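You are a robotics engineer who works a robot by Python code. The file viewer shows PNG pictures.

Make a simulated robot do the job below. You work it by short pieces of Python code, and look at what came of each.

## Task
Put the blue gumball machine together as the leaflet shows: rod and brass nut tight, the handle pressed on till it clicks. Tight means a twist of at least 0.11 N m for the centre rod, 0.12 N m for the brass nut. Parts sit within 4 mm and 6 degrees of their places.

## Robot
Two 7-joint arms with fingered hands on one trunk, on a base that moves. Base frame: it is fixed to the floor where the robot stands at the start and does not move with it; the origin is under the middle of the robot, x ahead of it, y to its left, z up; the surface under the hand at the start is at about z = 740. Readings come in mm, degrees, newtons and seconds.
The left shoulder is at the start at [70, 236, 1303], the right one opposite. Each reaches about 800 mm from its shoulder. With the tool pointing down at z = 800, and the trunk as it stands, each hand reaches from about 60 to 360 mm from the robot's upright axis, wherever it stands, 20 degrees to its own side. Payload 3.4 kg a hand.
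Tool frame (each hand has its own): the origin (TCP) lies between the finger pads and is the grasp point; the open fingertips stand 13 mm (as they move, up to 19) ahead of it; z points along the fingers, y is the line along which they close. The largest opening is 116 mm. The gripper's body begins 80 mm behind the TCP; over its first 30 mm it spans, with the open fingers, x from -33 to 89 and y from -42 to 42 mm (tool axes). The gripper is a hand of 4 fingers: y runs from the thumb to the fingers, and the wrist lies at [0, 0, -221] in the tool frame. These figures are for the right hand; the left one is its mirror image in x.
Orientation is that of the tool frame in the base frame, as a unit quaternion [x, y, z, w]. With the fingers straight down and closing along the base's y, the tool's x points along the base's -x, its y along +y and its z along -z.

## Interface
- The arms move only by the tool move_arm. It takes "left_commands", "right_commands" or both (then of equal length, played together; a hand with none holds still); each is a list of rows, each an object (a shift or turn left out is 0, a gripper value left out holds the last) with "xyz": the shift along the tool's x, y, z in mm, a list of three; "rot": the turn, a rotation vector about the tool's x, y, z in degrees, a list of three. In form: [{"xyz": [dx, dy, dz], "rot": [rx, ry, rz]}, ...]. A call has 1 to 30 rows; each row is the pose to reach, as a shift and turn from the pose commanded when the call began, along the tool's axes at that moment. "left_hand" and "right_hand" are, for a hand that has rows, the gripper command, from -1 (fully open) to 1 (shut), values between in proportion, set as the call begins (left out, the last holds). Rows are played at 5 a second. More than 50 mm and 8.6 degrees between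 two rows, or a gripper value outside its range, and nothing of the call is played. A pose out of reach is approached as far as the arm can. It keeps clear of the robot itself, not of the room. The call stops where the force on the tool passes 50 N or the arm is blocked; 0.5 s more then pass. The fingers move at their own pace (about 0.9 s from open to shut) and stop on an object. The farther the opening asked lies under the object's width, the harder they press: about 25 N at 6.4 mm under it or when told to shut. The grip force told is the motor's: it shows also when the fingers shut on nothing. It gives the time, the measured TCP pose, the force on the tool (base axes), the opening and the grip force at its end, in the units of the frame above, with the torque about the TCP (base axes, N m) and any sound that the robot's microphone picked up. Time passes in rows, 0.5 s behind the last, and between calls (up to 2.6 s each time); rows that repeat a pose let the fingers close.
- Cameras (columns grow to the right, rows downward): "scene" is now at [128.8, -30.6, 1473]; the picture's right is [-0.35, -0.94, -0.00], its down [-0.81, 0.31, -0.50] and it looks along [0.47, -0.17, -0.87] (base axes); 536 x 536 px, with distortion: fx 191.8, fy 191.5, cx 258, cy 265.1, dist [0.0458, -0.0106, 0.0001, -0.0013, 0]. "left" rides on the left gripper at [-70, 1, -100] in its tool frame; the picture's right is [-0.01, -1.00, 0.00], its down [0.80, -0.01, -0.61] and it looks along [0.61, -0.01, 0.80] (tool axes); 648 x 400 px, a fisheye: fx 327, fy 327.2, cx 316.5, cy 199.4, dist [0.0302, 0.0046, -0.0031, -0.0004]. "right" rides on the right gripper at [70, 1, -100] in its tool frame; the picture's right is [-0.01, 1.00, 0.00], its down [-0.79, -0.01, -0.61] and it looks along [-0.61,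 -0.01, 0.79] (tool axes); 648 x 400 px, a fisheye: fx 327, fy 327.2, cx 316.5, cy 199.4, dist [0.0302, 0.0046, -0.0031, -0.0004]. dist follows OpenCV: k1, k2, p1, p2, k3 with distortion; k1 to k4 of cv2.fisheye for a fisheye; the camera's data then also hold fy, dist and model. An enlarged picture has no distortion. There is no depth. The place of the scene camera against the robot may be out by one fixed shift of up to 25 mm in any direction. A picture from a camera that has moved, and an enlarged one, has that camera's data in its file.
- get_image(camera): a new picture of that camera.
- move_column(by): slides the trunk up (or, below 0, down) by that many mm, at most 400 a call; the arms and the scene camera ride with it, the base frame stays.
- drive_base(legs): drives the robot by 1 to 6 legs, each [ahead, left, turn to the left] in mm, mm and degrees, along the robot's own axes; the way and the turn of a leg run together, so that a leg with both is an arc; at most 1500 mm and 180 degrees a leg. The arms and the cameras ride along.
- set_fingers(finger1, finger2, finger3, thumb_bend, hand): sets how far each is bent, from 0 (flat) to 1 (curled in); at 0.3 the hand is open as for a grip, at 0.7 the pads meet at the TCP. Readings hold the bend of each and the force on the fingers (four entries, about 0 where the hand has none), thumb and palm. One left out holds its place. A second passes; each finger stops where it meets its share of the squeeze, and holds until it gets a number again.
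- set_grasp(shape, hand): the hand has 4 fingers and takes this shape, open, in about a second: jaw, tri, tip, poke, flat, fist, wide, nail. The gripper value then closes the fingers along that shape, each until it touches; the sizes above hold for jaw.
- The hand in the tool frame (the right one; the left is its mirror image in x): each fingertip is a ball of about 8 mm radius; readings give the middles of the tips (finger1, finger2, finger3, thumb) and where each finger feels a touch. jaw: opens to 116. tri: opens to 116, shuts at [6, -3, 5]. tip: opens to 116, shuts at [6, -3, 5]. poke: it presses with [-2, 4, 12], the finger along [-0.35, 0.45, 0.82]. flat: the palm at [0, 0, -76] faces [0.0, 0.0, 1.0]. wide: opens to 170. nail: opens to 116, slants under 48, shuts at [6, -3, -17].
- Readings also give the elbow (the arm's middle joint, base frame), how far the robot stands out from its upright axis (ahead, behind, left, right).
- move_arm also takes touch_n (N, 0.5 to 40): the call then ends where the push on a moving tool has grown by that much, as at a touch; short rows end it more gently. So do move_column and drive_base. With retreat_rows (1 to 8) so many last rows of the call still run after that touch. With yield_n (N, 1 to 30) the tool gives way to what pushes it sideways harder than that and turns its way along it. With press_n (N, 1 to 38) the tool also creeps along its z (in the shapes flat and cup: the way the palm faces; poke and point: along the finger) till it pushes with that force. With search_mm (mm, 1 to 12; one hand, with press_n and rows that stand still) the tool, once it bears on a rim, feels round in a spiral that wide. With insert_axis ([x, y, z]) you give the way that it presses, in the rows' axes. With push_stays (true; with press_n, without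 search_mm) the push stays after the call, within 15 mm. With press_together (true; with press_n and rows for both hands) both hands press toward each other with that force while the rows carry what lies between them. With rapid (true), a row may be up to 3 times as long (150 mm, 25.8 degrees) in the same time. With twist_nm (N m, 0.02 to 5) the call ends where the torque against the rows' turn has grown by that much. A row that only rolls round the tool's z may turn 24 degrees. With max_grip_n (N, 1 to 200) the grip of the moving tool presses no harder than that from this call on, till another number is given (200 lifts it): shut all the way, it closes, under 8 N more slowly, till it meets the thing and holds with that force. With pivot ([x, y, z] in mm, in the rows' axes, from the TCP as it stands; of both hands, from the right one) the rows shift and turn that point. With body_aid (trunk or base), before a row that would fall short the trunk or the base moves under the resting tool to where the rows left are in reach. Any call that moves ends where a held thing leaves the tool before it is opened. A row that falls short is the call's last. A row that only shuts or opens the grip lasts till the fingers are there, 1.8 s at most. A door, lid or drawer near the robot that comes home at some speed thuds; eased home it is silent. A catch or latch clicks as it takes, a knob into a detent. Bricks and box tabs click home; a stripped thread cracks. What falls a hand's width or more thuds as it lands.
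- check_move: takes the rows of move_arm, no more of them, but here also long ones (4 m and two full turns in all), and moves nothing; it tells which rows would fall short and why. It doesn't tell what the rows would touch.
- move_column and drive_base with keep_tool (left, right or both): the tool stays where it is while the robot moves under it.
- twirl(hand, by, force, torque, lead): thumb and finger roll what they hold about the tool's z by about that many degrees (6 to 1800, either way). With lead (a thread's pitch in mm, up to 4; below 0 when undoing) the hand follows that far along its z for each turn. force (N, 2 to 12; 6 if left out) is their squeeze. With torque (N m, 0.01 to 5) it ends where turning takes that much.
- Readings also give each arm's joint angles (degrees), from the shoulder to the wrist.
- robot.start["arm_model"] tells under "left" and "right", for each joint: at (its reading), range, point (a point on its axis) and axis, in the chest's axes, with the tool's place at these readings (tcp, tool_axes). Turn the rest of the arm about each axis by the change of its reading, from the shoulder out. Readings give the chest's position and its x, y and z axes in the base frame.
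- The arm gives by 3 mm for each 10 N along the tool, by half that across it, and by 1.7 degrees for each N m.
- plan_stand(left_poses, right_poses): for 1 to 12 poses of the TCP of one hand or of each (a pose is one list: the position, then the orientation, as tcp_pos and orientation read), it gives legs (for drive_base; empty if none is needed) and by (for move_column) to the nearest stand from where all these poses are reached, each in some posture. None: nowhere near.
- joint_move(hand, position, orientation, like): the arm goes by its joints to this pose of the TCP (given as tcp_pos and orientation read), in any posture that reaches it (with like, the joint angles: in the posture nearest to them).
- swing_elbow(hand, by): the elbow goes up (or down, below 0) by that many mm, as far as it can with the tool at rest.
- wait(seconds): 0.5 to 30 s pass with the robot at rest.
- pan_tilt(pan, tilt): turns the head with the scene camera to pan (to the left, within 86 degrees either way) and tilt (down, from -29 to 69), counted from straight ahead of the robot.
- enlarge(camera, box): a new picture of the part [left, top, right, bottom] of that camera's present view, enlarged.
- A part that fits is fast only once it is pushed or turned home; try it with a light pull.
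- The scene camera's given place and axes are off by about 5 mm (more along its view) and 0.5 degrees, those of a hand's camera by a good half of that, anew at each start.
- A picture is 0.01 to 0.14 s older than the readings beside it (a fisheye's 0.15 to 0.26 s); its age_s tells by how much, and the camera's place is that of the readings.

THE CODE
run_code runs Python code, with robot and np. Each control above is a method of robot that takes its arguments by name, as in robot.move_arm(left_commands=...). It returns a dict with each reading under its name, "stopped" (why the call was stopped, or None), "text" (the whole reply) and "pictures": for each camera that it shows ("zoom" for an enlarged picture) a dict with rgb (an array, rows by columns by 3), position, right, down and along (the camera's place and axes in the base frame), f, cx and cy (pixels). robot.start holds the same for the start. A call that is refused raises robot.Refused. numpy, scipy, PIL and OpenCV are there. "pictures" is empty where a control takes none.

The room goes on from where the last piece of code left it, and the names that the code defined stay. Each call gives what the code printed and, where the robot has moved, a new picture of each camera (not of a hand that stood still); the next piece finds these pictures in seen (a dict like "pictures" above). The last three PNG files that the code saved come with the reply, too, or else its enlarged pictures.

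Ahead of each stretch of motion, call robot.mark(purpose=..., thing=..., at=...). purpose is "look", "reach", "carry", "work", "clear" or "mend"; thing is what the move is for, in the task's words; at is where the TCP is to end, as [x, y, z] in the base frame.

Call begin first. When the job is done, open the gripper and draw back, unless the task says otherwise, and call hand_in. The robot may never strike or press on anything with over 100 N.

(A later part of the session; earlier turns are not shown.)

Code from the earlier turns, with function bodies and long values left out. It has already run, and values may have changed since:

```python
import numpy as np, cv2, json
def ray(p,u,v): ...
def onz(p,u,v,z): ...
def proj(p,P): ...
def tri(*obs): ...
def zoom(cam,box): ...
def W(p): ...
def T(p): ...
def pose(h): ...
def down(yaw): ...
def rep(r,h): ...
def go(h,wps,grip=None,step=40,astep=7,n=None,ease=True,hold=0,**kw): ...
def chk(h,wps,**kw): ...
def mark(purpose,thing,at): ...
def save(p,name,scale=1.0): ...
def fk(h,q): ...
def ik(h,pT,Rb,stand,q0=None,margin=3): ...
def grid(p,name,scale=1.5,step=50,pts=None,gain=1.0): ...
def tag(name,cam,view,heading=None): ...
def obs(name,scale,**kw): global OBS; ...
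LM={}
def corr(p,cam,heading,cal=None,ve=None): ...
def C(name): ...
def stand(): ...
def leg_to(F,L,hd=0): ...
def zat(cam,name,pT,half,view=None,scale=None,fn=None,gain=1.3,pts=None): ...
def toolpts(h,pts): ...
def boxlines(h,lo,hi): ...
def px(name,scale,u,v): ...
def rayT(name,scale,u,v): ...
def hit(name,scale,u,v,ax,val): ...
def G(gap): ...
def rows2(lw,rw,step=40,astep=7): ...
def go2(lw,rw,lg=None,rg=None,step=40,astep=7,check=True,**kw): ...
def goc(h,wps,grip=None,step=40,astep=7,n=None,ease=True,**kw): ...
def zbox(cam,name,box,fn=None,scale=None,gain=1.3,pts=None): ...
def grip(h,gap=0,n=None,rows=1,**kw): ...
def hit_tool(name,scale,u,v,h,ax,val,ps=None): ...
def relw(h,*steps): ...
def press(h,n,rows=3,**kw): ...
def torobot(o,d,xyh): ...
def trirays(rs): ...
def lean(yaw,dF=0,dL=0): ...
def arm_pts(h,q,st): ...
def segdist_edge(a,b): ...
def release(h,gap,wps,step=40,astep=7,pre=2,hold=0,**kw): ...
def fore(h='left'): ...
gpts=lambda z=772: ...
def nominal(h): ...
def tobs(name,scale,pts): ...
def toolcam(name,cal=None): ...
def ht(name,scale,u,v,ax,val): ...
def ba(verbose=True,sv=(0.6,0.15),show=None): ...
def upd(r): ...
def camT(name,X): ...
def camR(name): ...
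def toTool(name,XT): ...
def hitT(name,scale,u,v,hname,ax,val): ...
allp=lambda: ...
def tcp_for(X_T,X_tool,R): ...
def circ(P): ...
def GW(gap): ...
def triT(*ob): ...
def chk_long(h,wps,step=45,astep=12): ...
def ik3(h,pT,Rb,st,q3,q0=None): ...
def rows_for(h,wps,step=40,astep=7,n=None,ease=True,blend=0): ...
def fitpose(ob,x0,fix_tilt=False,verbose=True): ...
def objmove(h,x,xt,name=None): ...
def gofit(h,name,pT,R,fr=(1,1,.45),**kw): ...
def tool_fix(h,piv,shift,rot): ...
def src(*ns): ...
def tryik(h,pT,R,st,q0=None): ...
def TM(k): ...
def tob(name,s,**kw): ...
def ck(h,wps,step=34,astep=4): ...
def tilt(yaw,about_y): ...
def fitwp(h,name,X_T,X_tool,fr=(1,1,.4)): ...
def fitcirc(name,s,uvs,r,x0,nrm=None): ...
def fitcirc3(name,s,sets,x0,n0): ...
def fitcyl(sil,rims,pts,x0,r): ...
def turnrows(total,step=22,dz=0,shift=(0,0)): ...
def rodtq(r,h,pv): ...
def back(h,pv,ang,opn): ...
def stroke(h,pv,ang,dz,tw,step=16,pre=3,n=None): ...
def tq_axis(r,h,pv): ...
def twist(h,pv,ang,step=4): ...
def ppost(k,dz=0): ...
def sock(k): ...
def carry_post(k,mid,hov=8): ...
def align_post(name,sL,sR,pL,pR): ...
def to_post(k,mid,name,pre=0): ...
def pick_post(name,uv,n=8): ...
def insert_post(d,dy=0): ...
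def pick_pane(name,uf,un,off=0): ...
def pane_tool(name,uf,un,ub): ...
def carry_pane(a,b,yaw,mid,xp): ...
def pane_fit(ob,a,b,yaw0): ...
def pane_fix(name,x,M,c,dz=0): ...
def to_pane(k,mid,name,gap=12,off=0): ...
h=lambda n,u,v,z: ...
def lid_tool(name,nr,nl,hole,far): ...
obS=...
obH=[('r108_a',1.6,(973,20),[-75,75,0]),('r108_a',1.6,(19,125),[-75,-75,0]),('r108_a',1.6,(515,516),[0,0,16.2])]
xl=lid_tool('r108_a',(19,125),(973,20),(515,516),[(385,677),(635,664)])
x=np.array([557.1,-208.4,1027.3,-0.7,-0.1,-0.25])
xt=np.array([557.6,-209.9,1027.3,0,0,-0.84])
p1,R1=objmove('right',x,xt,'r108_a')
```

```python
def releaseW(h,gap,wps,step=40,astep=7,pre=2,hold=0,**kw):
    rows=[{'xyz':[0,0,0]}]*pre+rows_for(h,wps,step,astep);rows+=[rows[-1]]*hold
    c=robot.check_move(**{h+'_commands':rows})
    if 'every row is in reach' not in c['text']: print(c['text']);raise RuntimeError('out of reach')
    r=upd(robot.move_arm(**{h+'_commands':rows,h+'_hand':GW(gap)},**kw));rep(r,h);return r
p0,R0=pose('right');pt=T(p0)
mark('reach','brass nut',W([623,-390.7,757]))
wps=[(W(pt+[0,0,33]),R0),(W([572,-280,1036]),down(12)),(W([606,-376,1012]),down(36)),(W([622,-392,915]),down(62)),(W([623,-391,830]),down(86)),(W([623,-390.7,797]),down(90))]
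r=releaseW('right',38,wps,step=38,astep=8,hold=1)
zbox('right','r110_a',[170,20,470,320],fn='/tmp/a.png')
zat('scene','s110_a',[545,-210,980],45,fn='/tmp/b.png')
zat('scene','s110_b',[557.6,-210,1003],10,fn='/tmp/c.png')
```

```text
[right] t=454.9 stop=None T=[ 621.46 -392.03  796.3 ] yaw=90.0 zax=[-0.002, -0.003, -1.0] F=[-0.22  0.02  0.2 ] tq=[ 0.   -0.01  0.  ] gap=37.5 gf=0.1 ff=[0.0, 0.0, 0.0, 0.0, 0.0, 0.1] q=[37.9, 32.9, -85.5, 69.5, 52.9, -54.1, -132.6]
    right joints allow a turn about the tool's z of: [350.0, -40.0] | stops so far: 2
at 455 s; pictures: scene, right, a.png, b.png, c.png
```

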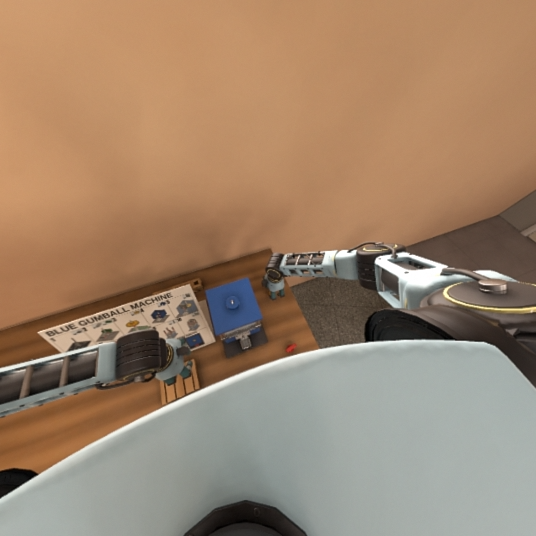

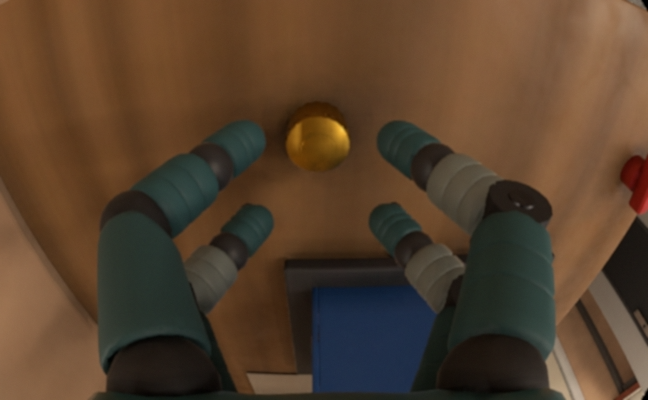

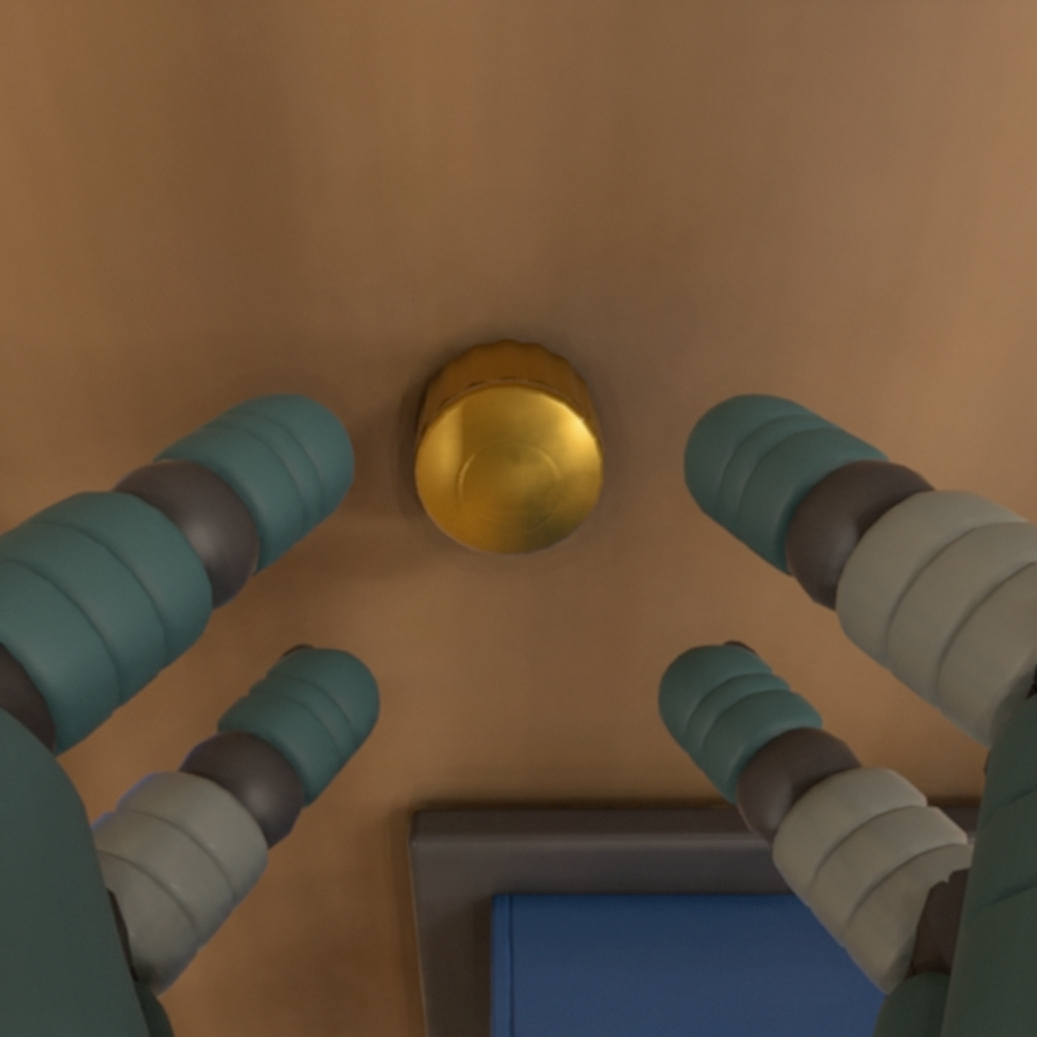

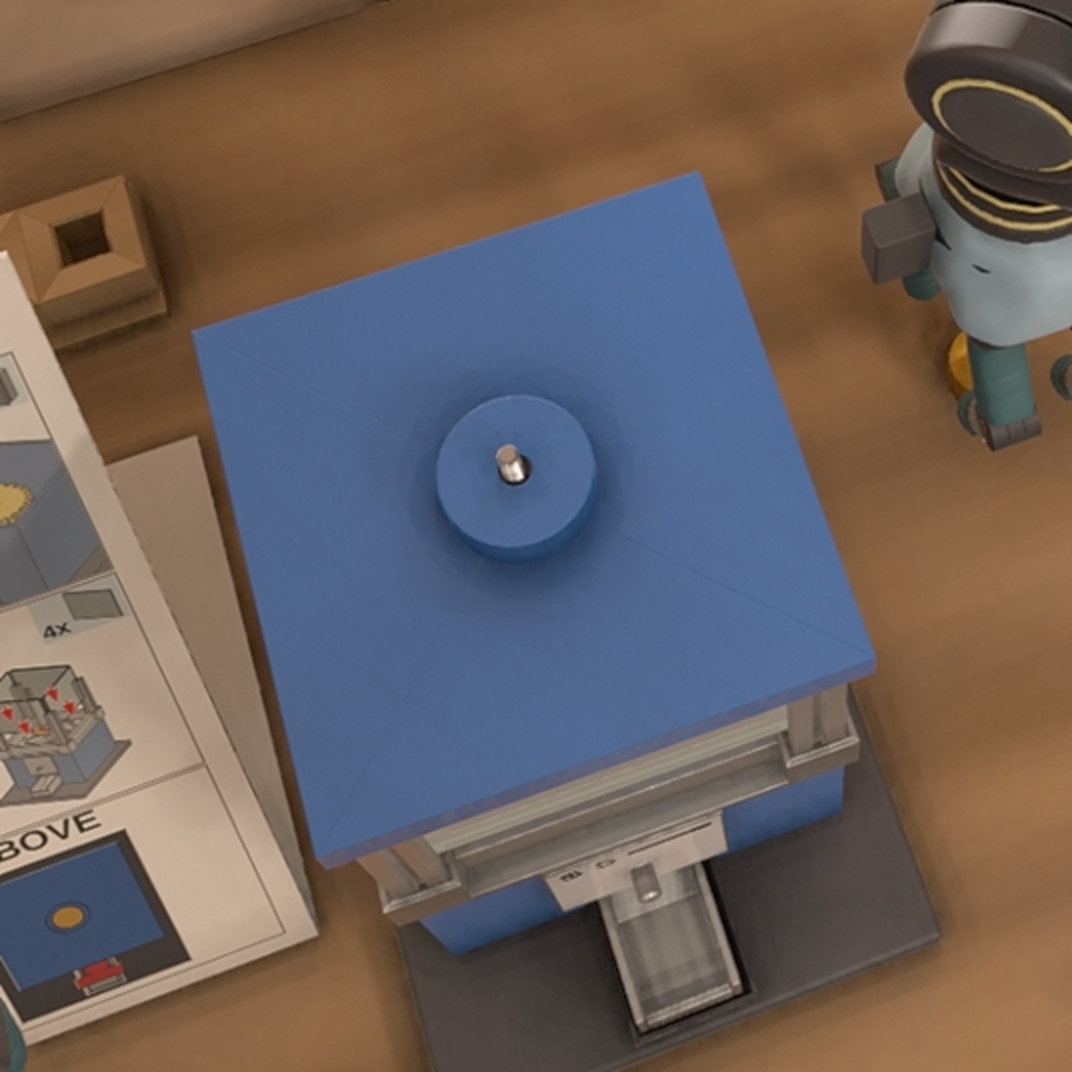

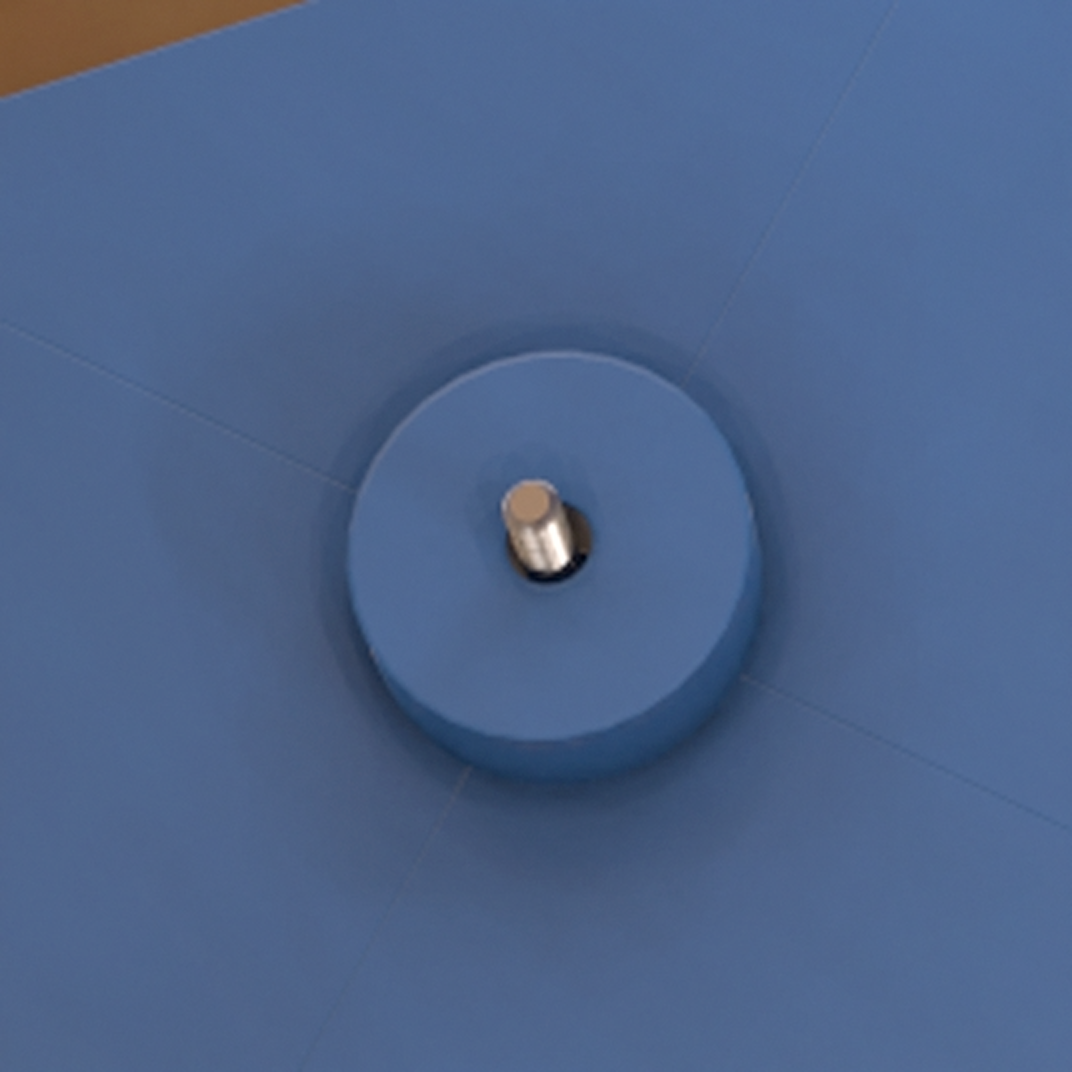

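```python
obs('s110_a',2,pl_nr=(940,937),SNL_nl=(384,910),SNR_nr=(859,740))
obs('s110_b',2,rod_top=(531,502))
ba(sv=(1.1,0.15),verbose=False)
obL=[('s110_a',2,(318,860),[-75,75,0]),('s110_a',2,(876,658),[-75,-75,0]),('s110_a',2,(192,331),[75,75,0]),('s110_a',2,(698,171),[75,-75,0]),('s110_b',2,(550,543),[0,0,16.2])]
xL=fitpose(obL,[557,-210,983]);xL=fitpose(obL,[557,-210,983],fix_tilt=True)
print(LM['rod_top'].round(2),hit('s110_b',2,531,502,2,1011.9).round(2),hit('s110_b',2,550,543,2,998.7).round(2))
P=[hit('r110_a',1.6,*uv,2,759.5) for uv in [(415,468),(605,466),(510,383),(510,555)]]
print(np.round(P,1),np.mean(P,0).round(2))
print(fitcirc('r110_a',1.6,[(415,468),(605,466),(510,383),(510,555),(443,530),(578,528)],15,[0,0,37],[0,0,1]))
print(camT('r110_a',[0,0,0]))
```

```text
pose [ 557.01 -210.43  984.17   -0.03   -0.37   -0.69] res [0.5 0.1 0.4 0.3 0.2]
pose [ 556.8  -210.43  984.61   -0.     -0.     -0.68] res [0.6 0.3 0.7 0.2 0.1]
[ 557.62 -209.95 1011.94] [ 557.65 -209.96 1011.9 ] [ 557.55 -210.39  998.7 ]
[[ 636.8 -392.2  759.5]
 [ 607.1 -392.3  759.5]
 [ 621.9 -405.9  759.5]
 [ 622.  -376.   759.5]] [ 621.95 -391.6   759.5 ]
(array([-0.7 , -1.22, 38.37]), np.float64(0.11))
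[ 620.87 -391.11  797.09]
at 455 s; pictures: none, as the robot has not moved
```

```python
p0,R0=pose('right');d=np.array([-0.7,-0.6,40.6])
r=goc('right',[(p0+R0.apply(d*[1,1,.4]),R0),(p0+R0.apply(d),R0)],step=9,touch_n=5)
zbox('right','r111_a',[170,20,470,320],fn='/tmp/a.png')
if not r['stopped']:
    r=upd(robot.move_arm(right_commands=[{'xyz':[0,0,0]}]*6,right_hand=1.0,max_grip_n=16));rep(r,'right');print(r['right_fingertips'])
zbox('right','r111_b',[220,80,420,280],fn='/tmp/b.png')
```

```text
[right] t=457.0 stop=None T=[ 623.75 -391.03  755.9 ] yaw=90.0 zax=[-0.002, -0.003, -1.0] F=[0.41 0.59 0.4 ] tq=[-0.01 -0.01 -0.03] gap=37.5 gf=0.0 ff=[0.1, 0.1, 0.1, 0.0, 0.0, 0.0] q=[35.6, 25.2, -85.3, 54.4, 55.0, -48.1, -138.9]
    right joints allow a turn about the tool's z of: [350.0, -40.0] | stops so far: 2
[right] t=459.4 stop=None T=[ 623.9  -390.87  755.6 ] yaw=90.0 zax=[-0.002, -0.003, -1.0] F=[-0.13 -0.48  0.2 ] tq=[-0.03 -0.03  0.02] gap=0.0 gf=15.7 ff=[0.1, 16.7, 19.1, 0.1, 0.0, 0.1] q=[35.6, 25.1, -85.4, 54.4, 54.9, -48.1, -138.8]
    right joints allow a turn about the tool's z of: [350.0, -40.0] | stops so far: 2
[[19.4, 6.1, 3.8], [-18.6, 2.7, 2.2], [-19.2, -8.4, 2.5], [19.8, -0.3, 1.8]]
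at 459 s; pictures: scene, right, a.png, b.png
```

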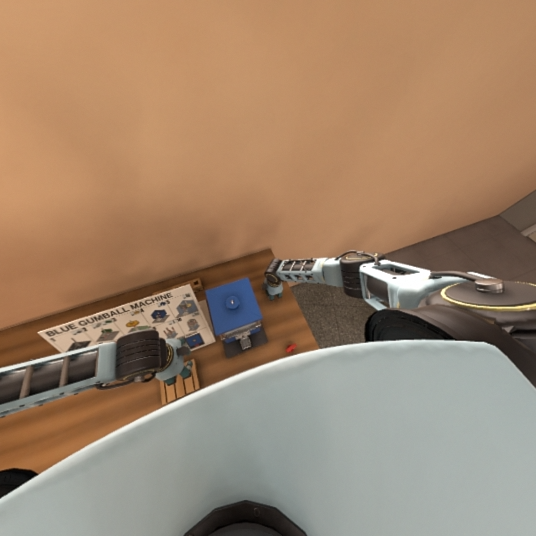

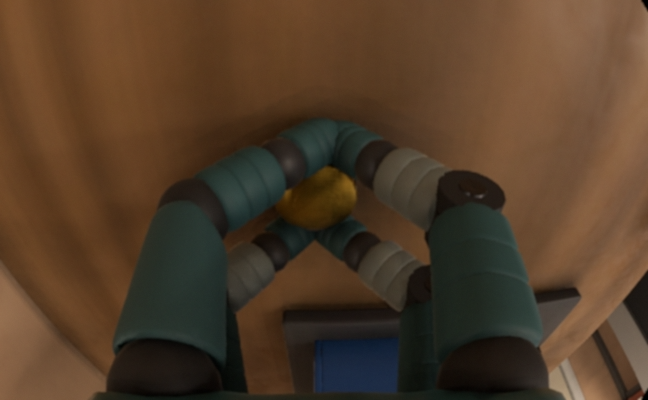

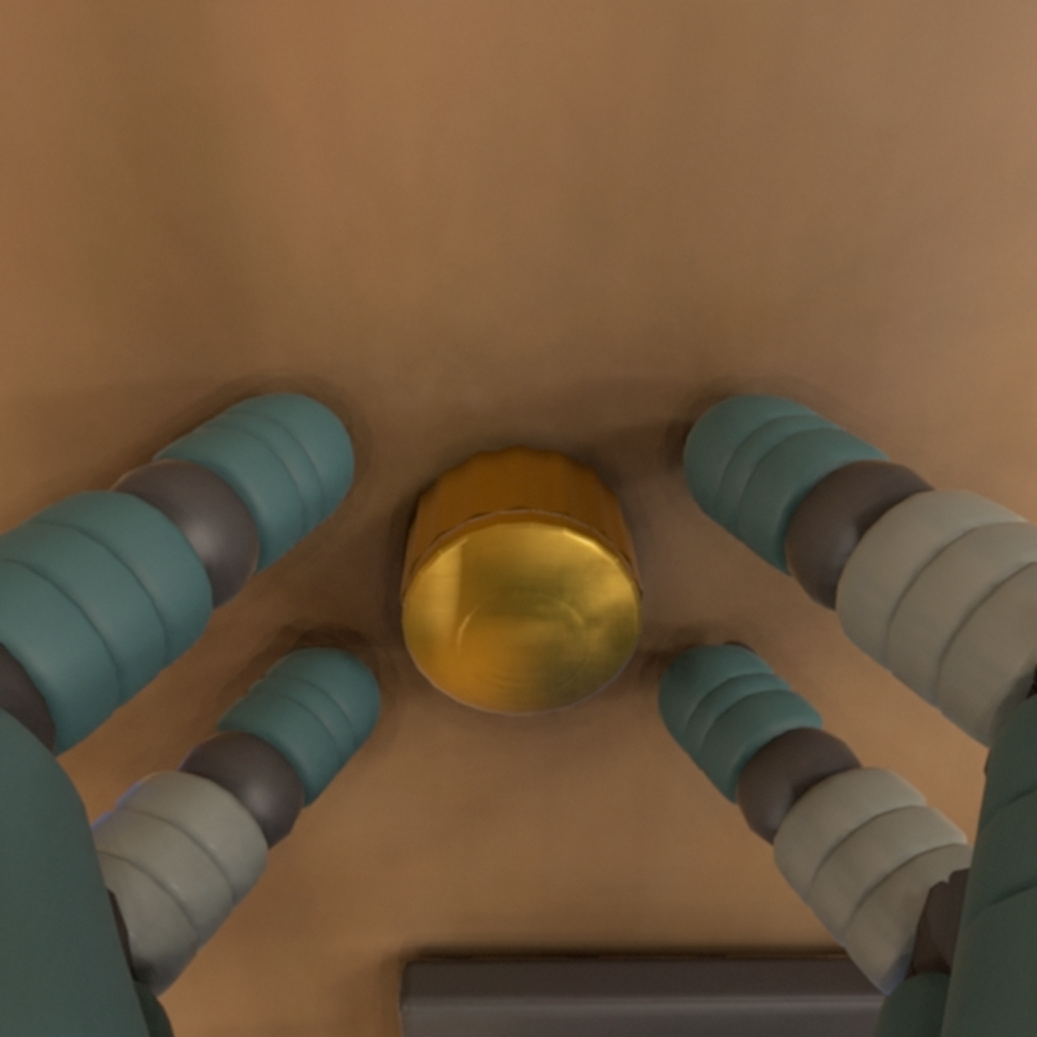

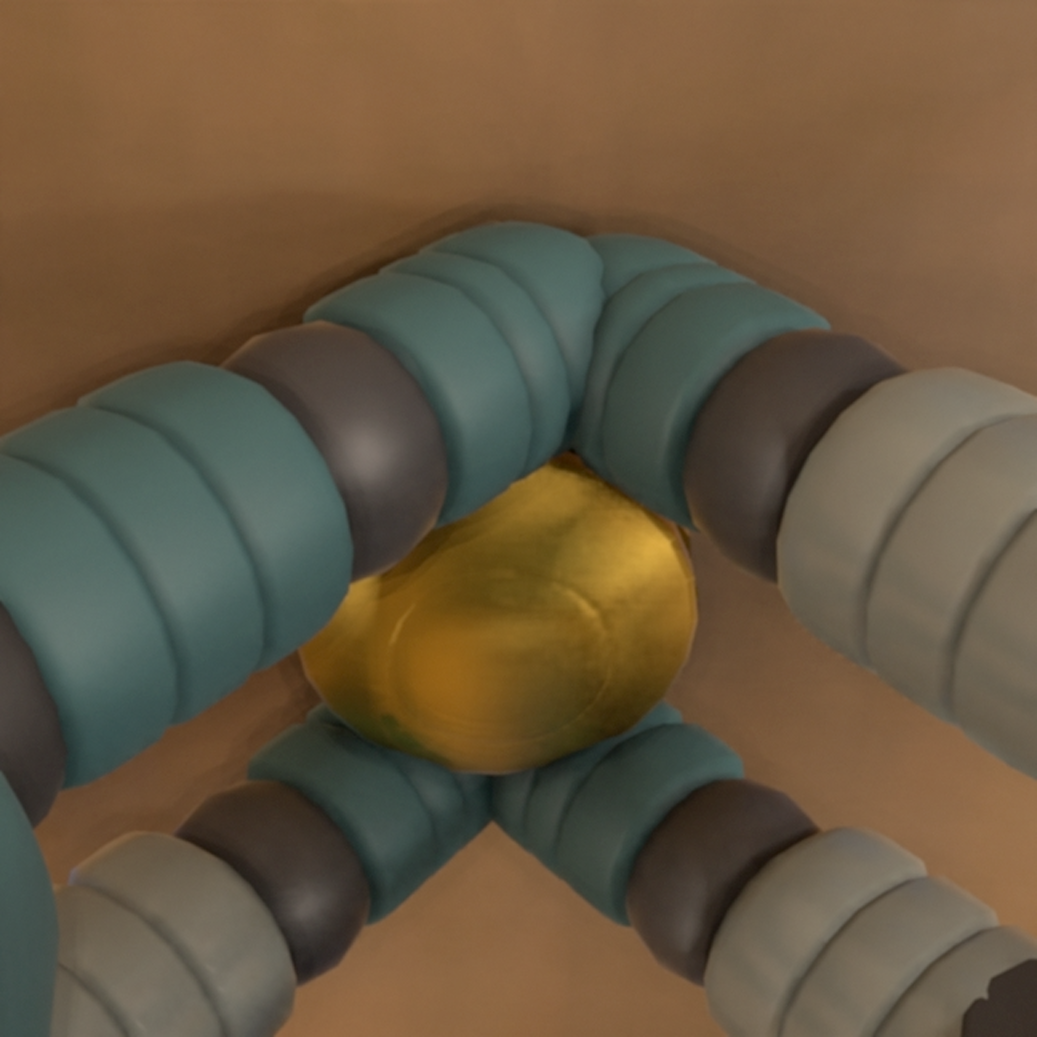

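```python
print(r['text'])
print(fitcirc('r111_a',1.6,[(403,612),(641,615),(521,515),(521,714),(440,688),(603,688)],15,[0,0,-3],[0,0,1]))
zat('scene','s111_a',[623,-391,760],14,fn='/tmp/a.png')
zbox('right','r111_c',[265,140,375,250],fn='/tmp/b.png')
```

```text
t: 459.4
left_tcp_pos: [410.0, -193.0, 984.5]
left_orientation: [-0.566, 0.824, 0.0, 0.001]
left_ft_force: [-0.2, -0.6, -0.1]
left_mean force: [0.12, -0.09, -0.18]
left_torque: [-0.04, 0.03, 0.0]
left_finger_gap: 13.9
left_finger_force: 0.1
left_shape: jaw
left_bend: [0.65, 0.65, 0.65, 0.66]
left_finger forces: [0.0, 0.1, 0.1, 0.0, 0.0, 0.0]
left_fingertips: [[-19.1, 15.3, 4.9], [18.7, 16.6, 5.2], [18.9, -16.1, 5.5], [-19.2, -15.0, 4.4]]
left_joint angles: [59.0, 55.2, -110.3, 137.3, -137.5, 75.3, 92.3]
left_elbow: [503.9, 82.4, 1304.7]
right_tcp_pos: [439.3, -590.8, 755.6]
right_orientation: [-0.564, 0.826, 0.0, -0.002]
right_ft_force: [-0.3, -0.4, 0.2]
right_mean force: [0.17, 0.08, 0.22]
right_torque: [-0.04, -0.02, 0.02]
right_finger_gap: 0.0
right_finger_force: 15.7
right_shape: wide
right_bend: [0.71, 0.73, 0.7, 0.73]
right_finger forces: [0.1, 16.7, 19.1, 0.1, 0.0, 0.1]
right_fingertips: [[19.4, 6.1, 3.8], [-18.6, 2.7, 2.2], [-19.2, -8.4, 2.5], [19.8, -0.3, 1.8]]
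right_touch: [-, [-16.2, -0.3, 1.9], [-16.3, -4.9, 3.0], -]
right_joint angles: [35.6, 25.1, -85.4, 54.4, 54.9, -48.1, -138.8]
right_elbow: [225.6, -641.4, 1193.2]
right joints allow a turn about the tool's z of: [350.0, -40.0]
trunk travel left (down, up): [-910.0, 30.0]
robot x, y, heading: [141.9, -254.5, -21.4]
stands out: [456.0, 263.0, 513.0, 391.0]
chest position: [141.2, -256.4, 1404.4]
chest axes: [[0.932, -0.3626, -0.0022], [0.3626, 0.932, -0.0001], [0.0021, -0.0007, 1.0]]
head pan, tilt: [-20.6, 60.0]
stops so far: 2
(array([ 0.03, -0.01, -1.76]), np.float64(0.34))
at 459 s; pictures: a.png, b.png
```

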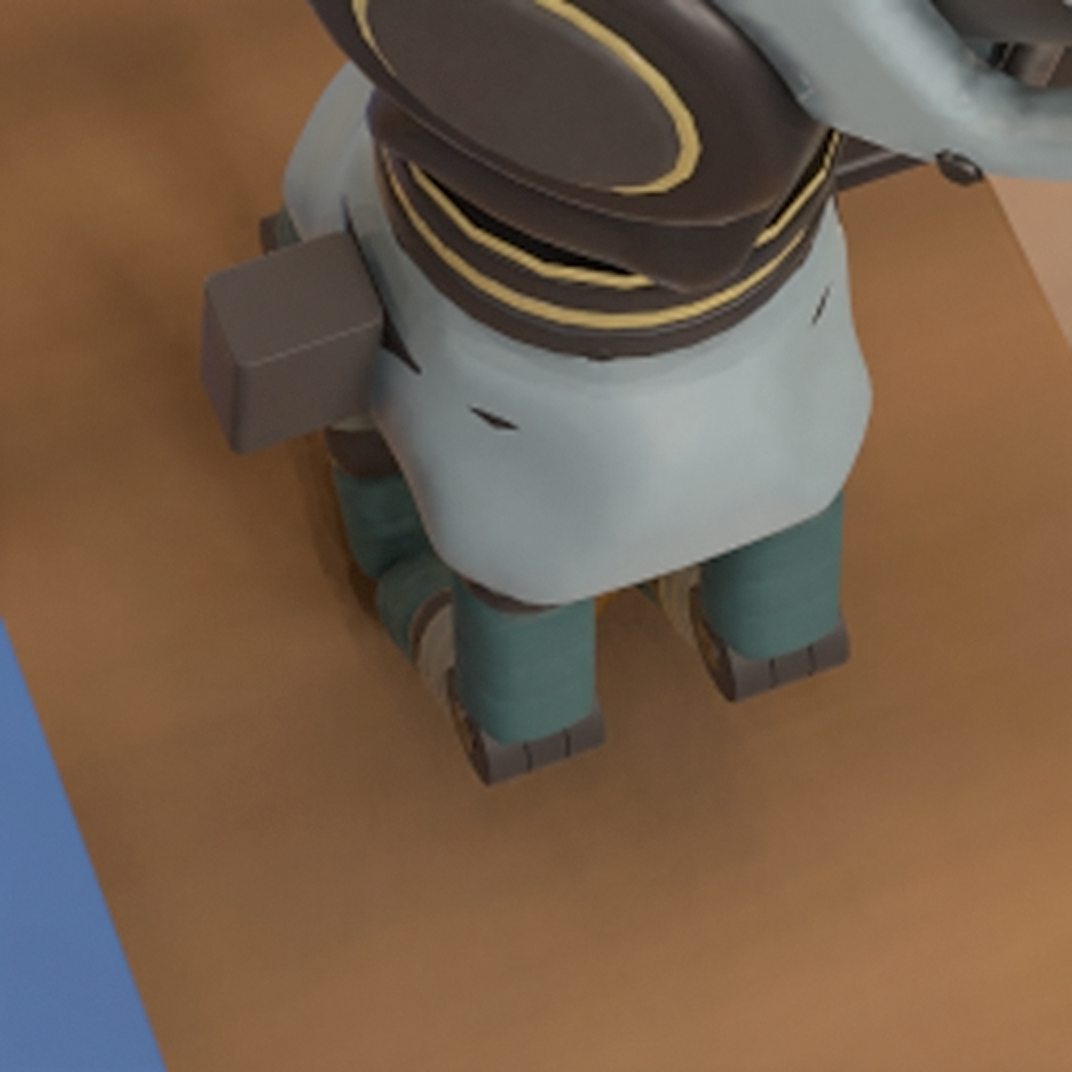

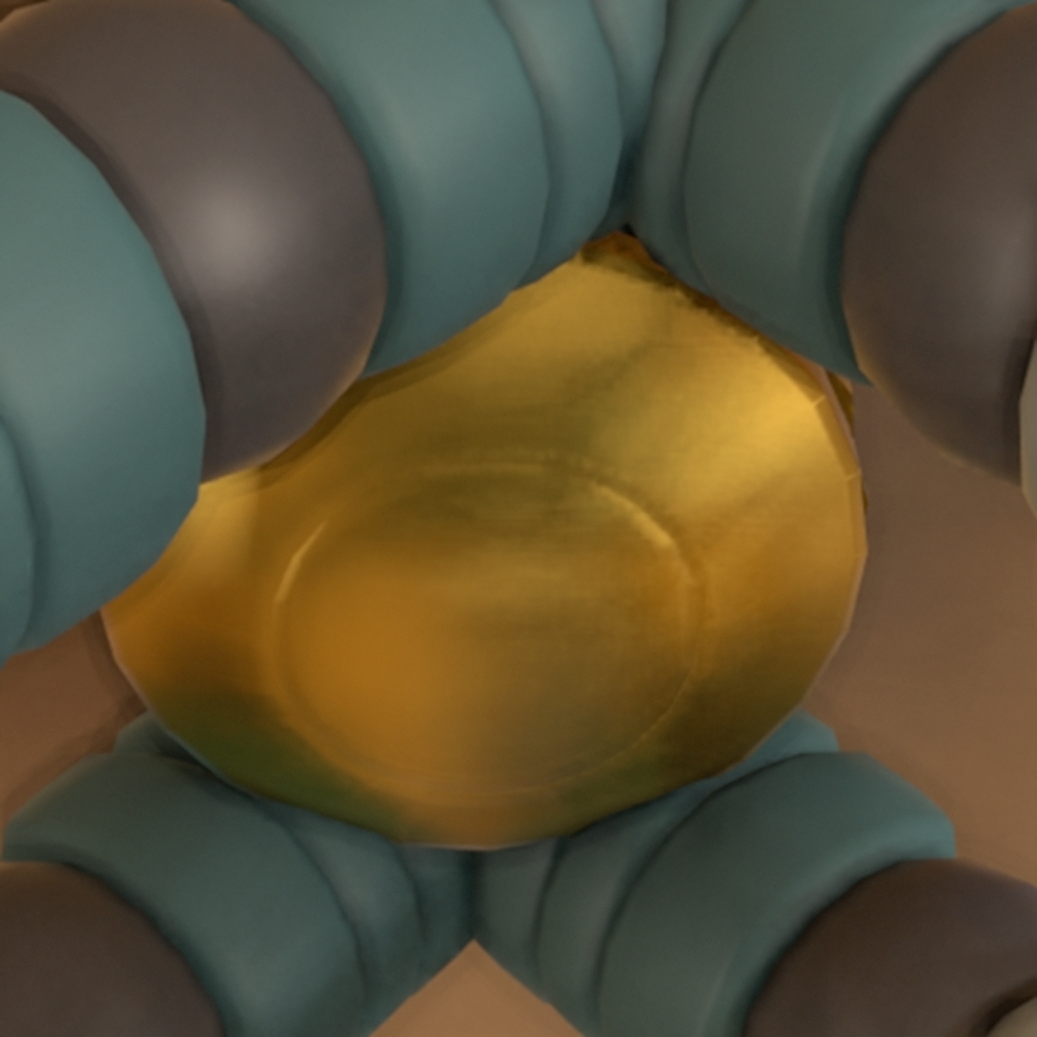

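```python
rim=[(104,620),(150,705),(265,797),(470,848),(650,805),(800,710),(866,550),(830,400),(700,295)]
inner=[(272,635),(700,610),(500,458),(480,790),(320,525),(660,530)]
print(fitcirc('r111_c',1.6,rim,15,[0,0,-3],[0,0,1]))
print(fitcirc3('r111_c',1.6,[(rim,15,0)],[0,0,-3],[0,0,-1]))
for rr_ in (7.5,8): print(rr_,fitcirc('r111_c',1.6,inner,rr_,[0,0,-3],[0,0,1]))
print(fitcirc('r111_a',1.6,[(458,637),(583,632),(521,589),(521,685)],7.75,[0,0,-3],[0,0,1]))
print(fitcirc('r111_a',1.6,[(415,505),(450,468),(521,447),(590,468),(625,505)],15.3,[0,0,15],[0,0,1]))
```

```text
(array([-0.97, -2.54, -2.55]), np.float64(0.4))
(array([-1.36, -2.21, -2.61]), array([-0.04,  0.05, -1.  ]), np.float64(0.22973930114265784))
7.5 (array([  3.7 ,  -2.16, -12.74]), np.float64(0.08))
8 (array([-0.75, -2.16, -7.19]), np.float64(0.09))
(array([-2.78, -0.17, -1.38]), np.float64(0.14))
(array([ 1.98, -0.17, 11.36]), np.float64(0.07))
at 459 s; pictures: none, as the robot has not moved
```

```python
p0,R0=pose('right');d=np.array([-20.0,-1.5,-1.2])
mark('mend','brass nut',p0+R0.apply(d))
r=releaseW('right',43,[(p0+R0.apply(d),R0)],step=8,pre=3,hold=1)
zbox('right','r112_a',[220,30,420,230],fn='/tmp/a.png')
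print(r['right_fingertips'])
```

```text
[right] t=462.2 stop=None T=[ 624.4  -369.85  756.4 ] yaw=90.0 zax=[-0.003, -0.005, -1.0] F=[-0.76  0.56 -0.3 ] tq=[-0.01 -0.01  0.04] gap=43.2 gf=0.0 ff=[0.0, 0.0, 0.0, 0.1, 0.1, 0.0] q=[35.8, 22.3, -85.5, 53.2, 53.7, -49.0, -136.9]
    right joints allow a turn about the tool's z of: [350.0, -40.0] | stops so far: 2
[[18.7, 28.8, 3.6], [-18.8, 28.2, 4.7], [-19.0, -28.8, 3.3], [19.2, -29.3, 4.0]]
at 462 s; pictures: scene, right, a.png
```

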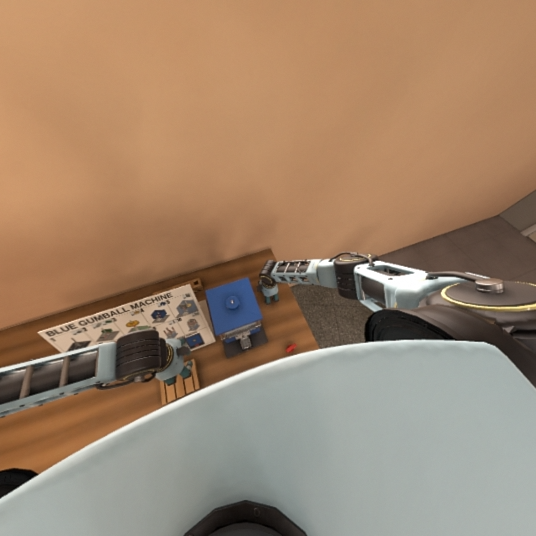

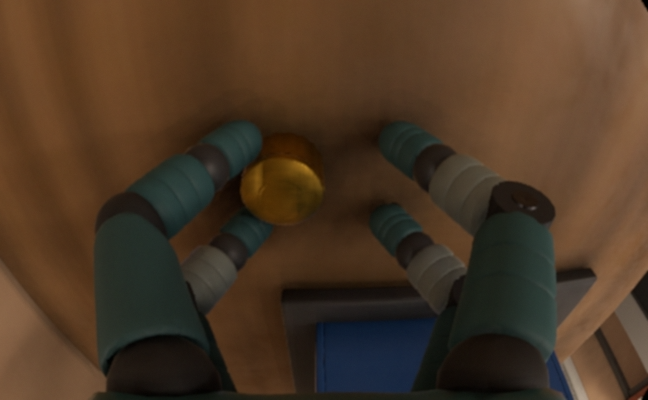

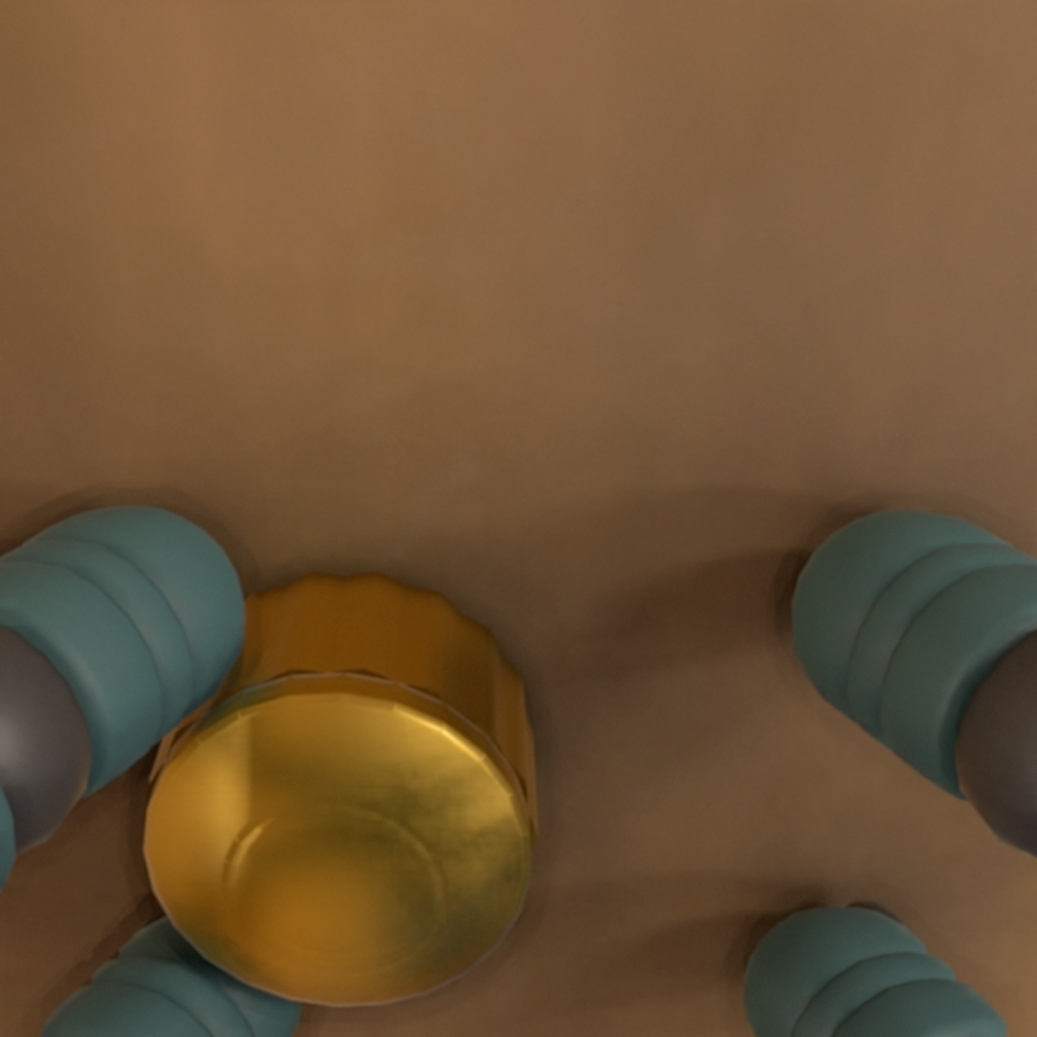

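```python
rim=[(144,840),(185,935),(270,993),(350,1006),(470,970),(532,860),(490,750),(400,685),(330,673),(230,697)]
print(fitcirc('r112_a',1.6,rim,15,[5,-12,-2],[0,0,1]))
print(fitcirc3('r112_a',1.6,[(rim,15,0)],[5,-12,-2],[0,0,-1]))
print(fitcirc('r112_a',1.6,[(245,598),(310,575),(380,575),(440,594),(490,630),(520,672)],15.3,[5,-12,15],[0,0,1]))
zbox('right','r112_b',[220,100,350,230],fn='/tmp/a.png')
```

```text
(array([  3.8 , -14.23,  -4.72]), np.float64(0.54))
(array([  1.71, -14.67,  -1.62]), array([ 0.09, -0.02, -1.  ]), np.float64(0.1775492697823644))
(array([  2.92, -14.31,  13.12]), np.float64(0.03))
at 462 s; pictures: a.png
```

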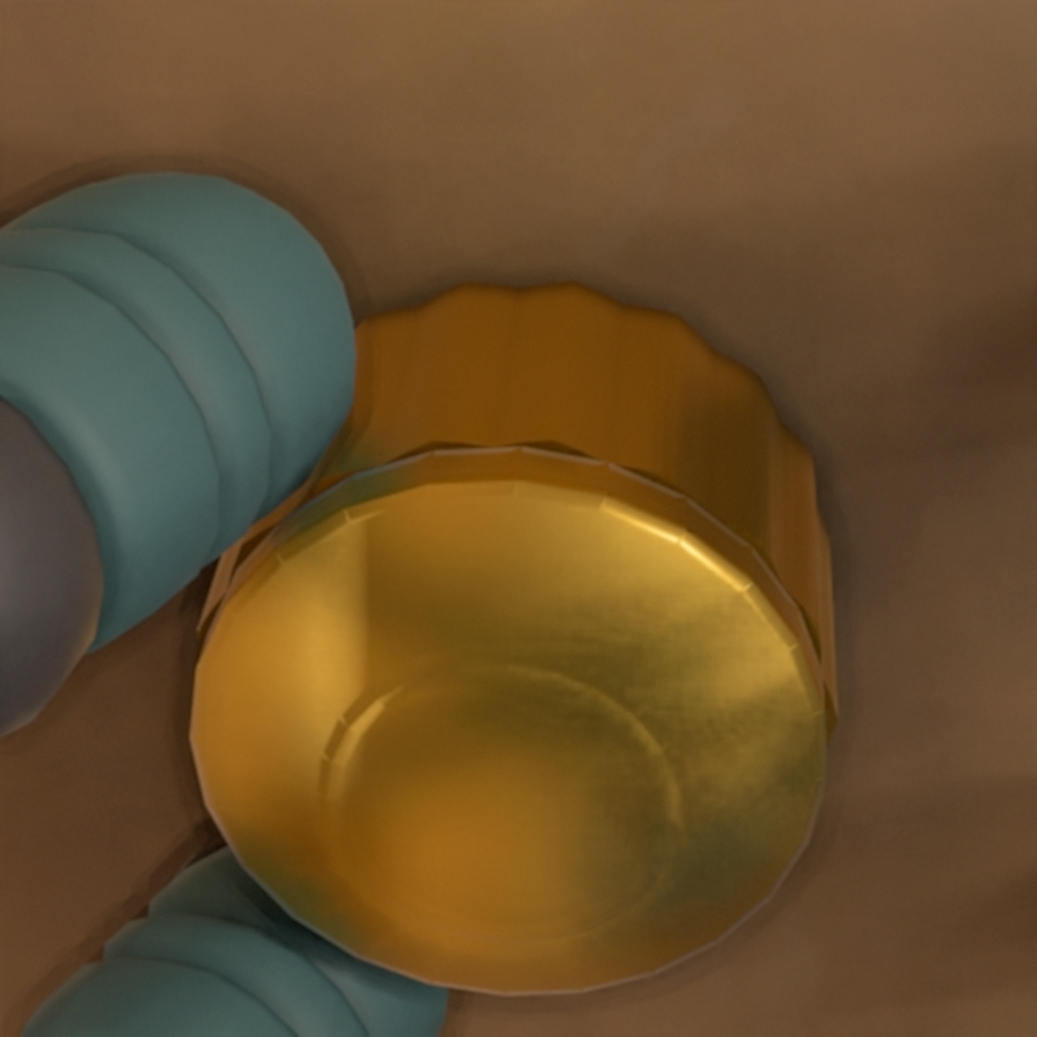

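```python
p0,R0=pose('right');d=np.array([20.7,-14.0,0])
mark('mend','brass nut',p0+R0.apply(d))
r=goc('right',[(p0+R0.apply([6,-9,0]),R0),(p0+R0.apply(d),R0)],step=7,hold=1)
zbox('right','r113_a',[240,140,400,300],fn='/tmp/a.png')
print(r['right_fingertips'])
```

```text
[right] t=463.6 stop=None T=[ 638.76 -392.37  758.5 ] yaw=90.0 zax=[-0.002, -0.003, -1.0] F=[-0.69 -0.16  0.4 ] tq=[-0.03  0.01  0.  ] gap=43.2 gf=0.0 ff=[0.0, 0.0, 0.0, 0.0, 0.0, 0.0] q=[36.6, 22.7, -84.1, 49.7, 57.0, -48.3, -142.7]
    right joints allow a turn about the tool's z of: [350.0, -30.0] | stops so far: 2
[[18.7, 28.8, 3.6], [-18.8, 28.2, 4.7], [-19.0, -28.8, 3.3], [18.9, -30.1, 3.9]]
at 464 s; pictures: scene, right, a.png
```

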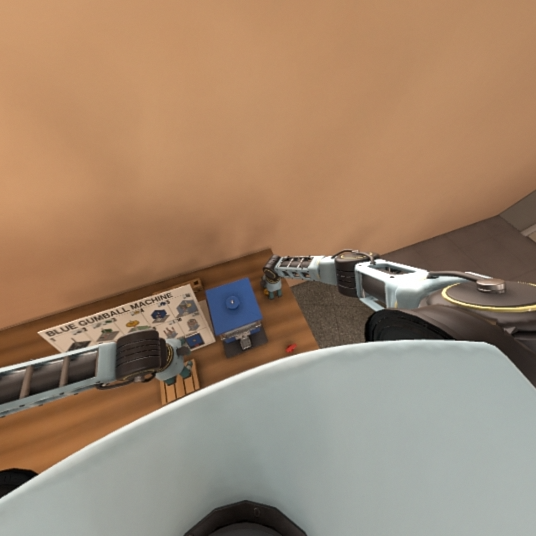

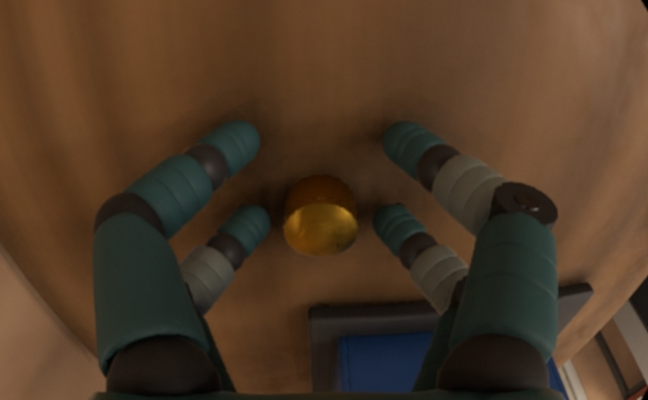

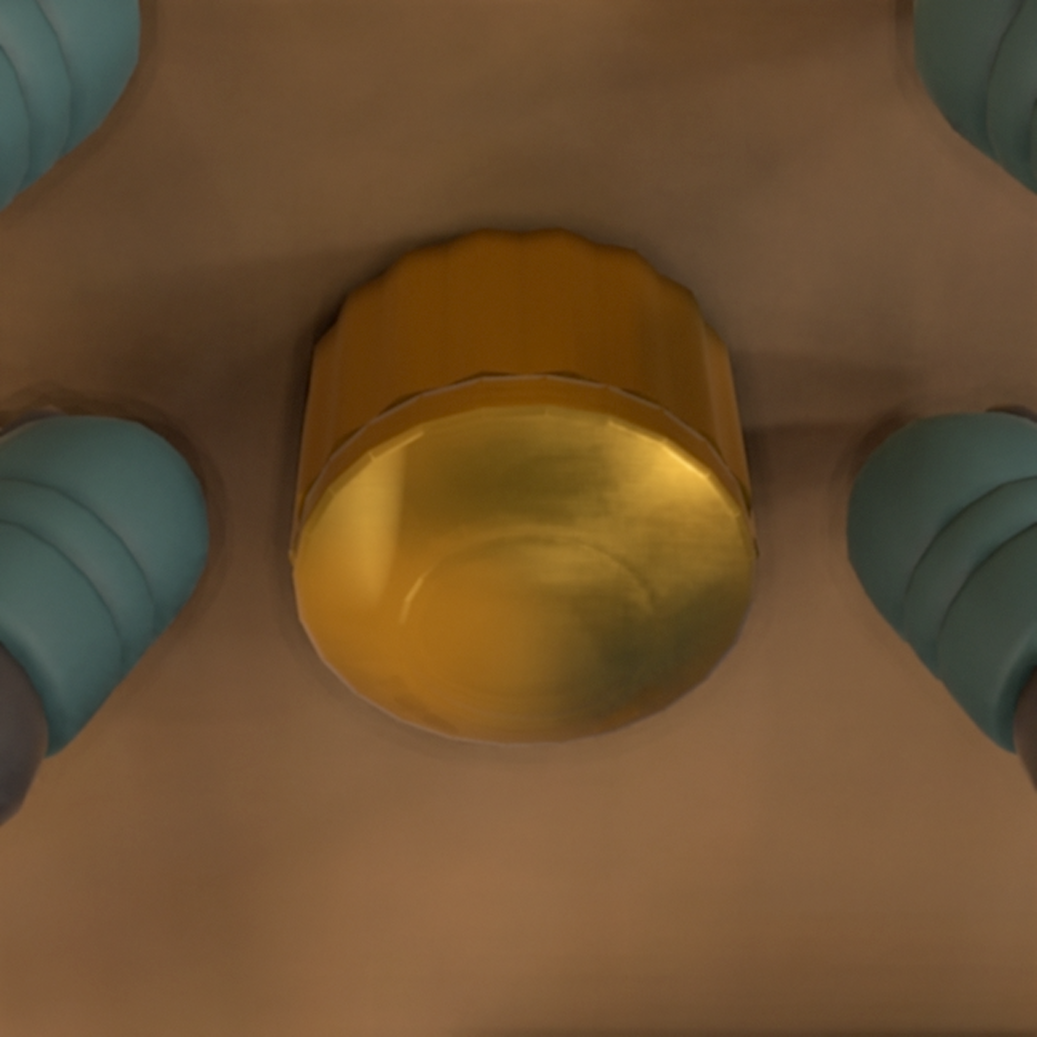

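```python
rim=[(520,408),(420,435),(630,432),(295,575),(755,570),(520,744),(380,708),(670,708)]
for r_ in (14.8,15,15.2): print(r_,fitcirc('r113_a',1.6,rim,r_,[-19,0,0],[0,0,1]))
print(fitcirc3('r113_a',1.6,[(rim,15,0)],[-19,0,0],[0,0,-1]))
cam=toolcam('r113_a')
def onplane(name,uv,ax,val):
    o,d=ray(toolcam(name),*px('',1.6,*uv));return o+d*(val-o[ax])/d[ax]
for x_ in(-4,-5): print(x_,[onplane('r113_a',uv,0,x_)[2].round(1) for uv in[(520,408),(520,375),(525,232)]])
print('tips',onplane('r113_a',(110,520),2,3.6).round(1),onplane('r113_a',(945,515),2,4.3).round(1))
print(camT('r113_a',[0,0,0]))
```

```text
14.8 (array([-20.01,  -0.25,   0.09]), np.float64(0.26))
15 (array([-21.23,  -0.22,   1.39]), np.float64(0.27))
15.2 (array([-22.45,  -0.19,   2.69]), np.float64(0.27))
(array([-20.46,  -0.26,   0.54]), array([-0.02, -0.01, -1.  ]), np.float64(0.3435528611695666))
-4 [np.float64(-1.1), np.float64(2.1), np.float64(18.1)]
-5 [np.float64(0.1), np.float64(3.5), np.float64(19.6)]
tips [-16.9 -27.5   3.6] [-17.4  27.5   4.3]
[ 636.48 -392.39  757.28]
at 464 s; pictures: none, as the robot has not moved
```

```python
r=upd(robot.move_arm(right_commands=[{'xyz':[0,0,1.5]}]*6,right_hand=GW(14),max_grip_n=15));rep(r,'right');print(r['right_fingertips'],r['right_touch'])
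zbox('right','r114_a',[240,140,400,300],fn='/tmp/a.png')
```

```text
[right] t=464.8 stop=None T=[ 639.55 -391.1   756.7 ] yaw=90.0 zax=[-0.001, -0.004, -1.0] F=[ 0.44 -0.58 -0.8 ] tq=[-0.01 -0.03  0.02] gap=22.5 gf=15.4 ff=[0.0, 11.9, 12.0, 0.1, 0.0, 0.0] q=[36.5, 22.2, -84.0, 48.7, 57.1, -48.0, -143.0]
    right joints allow a turn about the tool's z of: [350.0, -30.0] | stops so far: 2
[[19.1, 3.0, -1.8], [-18.7, 19.5, 4.5], [-19.5, -20.1, 3.4], [19.1, -10.2, 0.7]] [None, [-18.6, 14.9, 4.0], [-17.9, -14.9, 4.5], None]
at 466 s; pictures: scene, right, a.png
```

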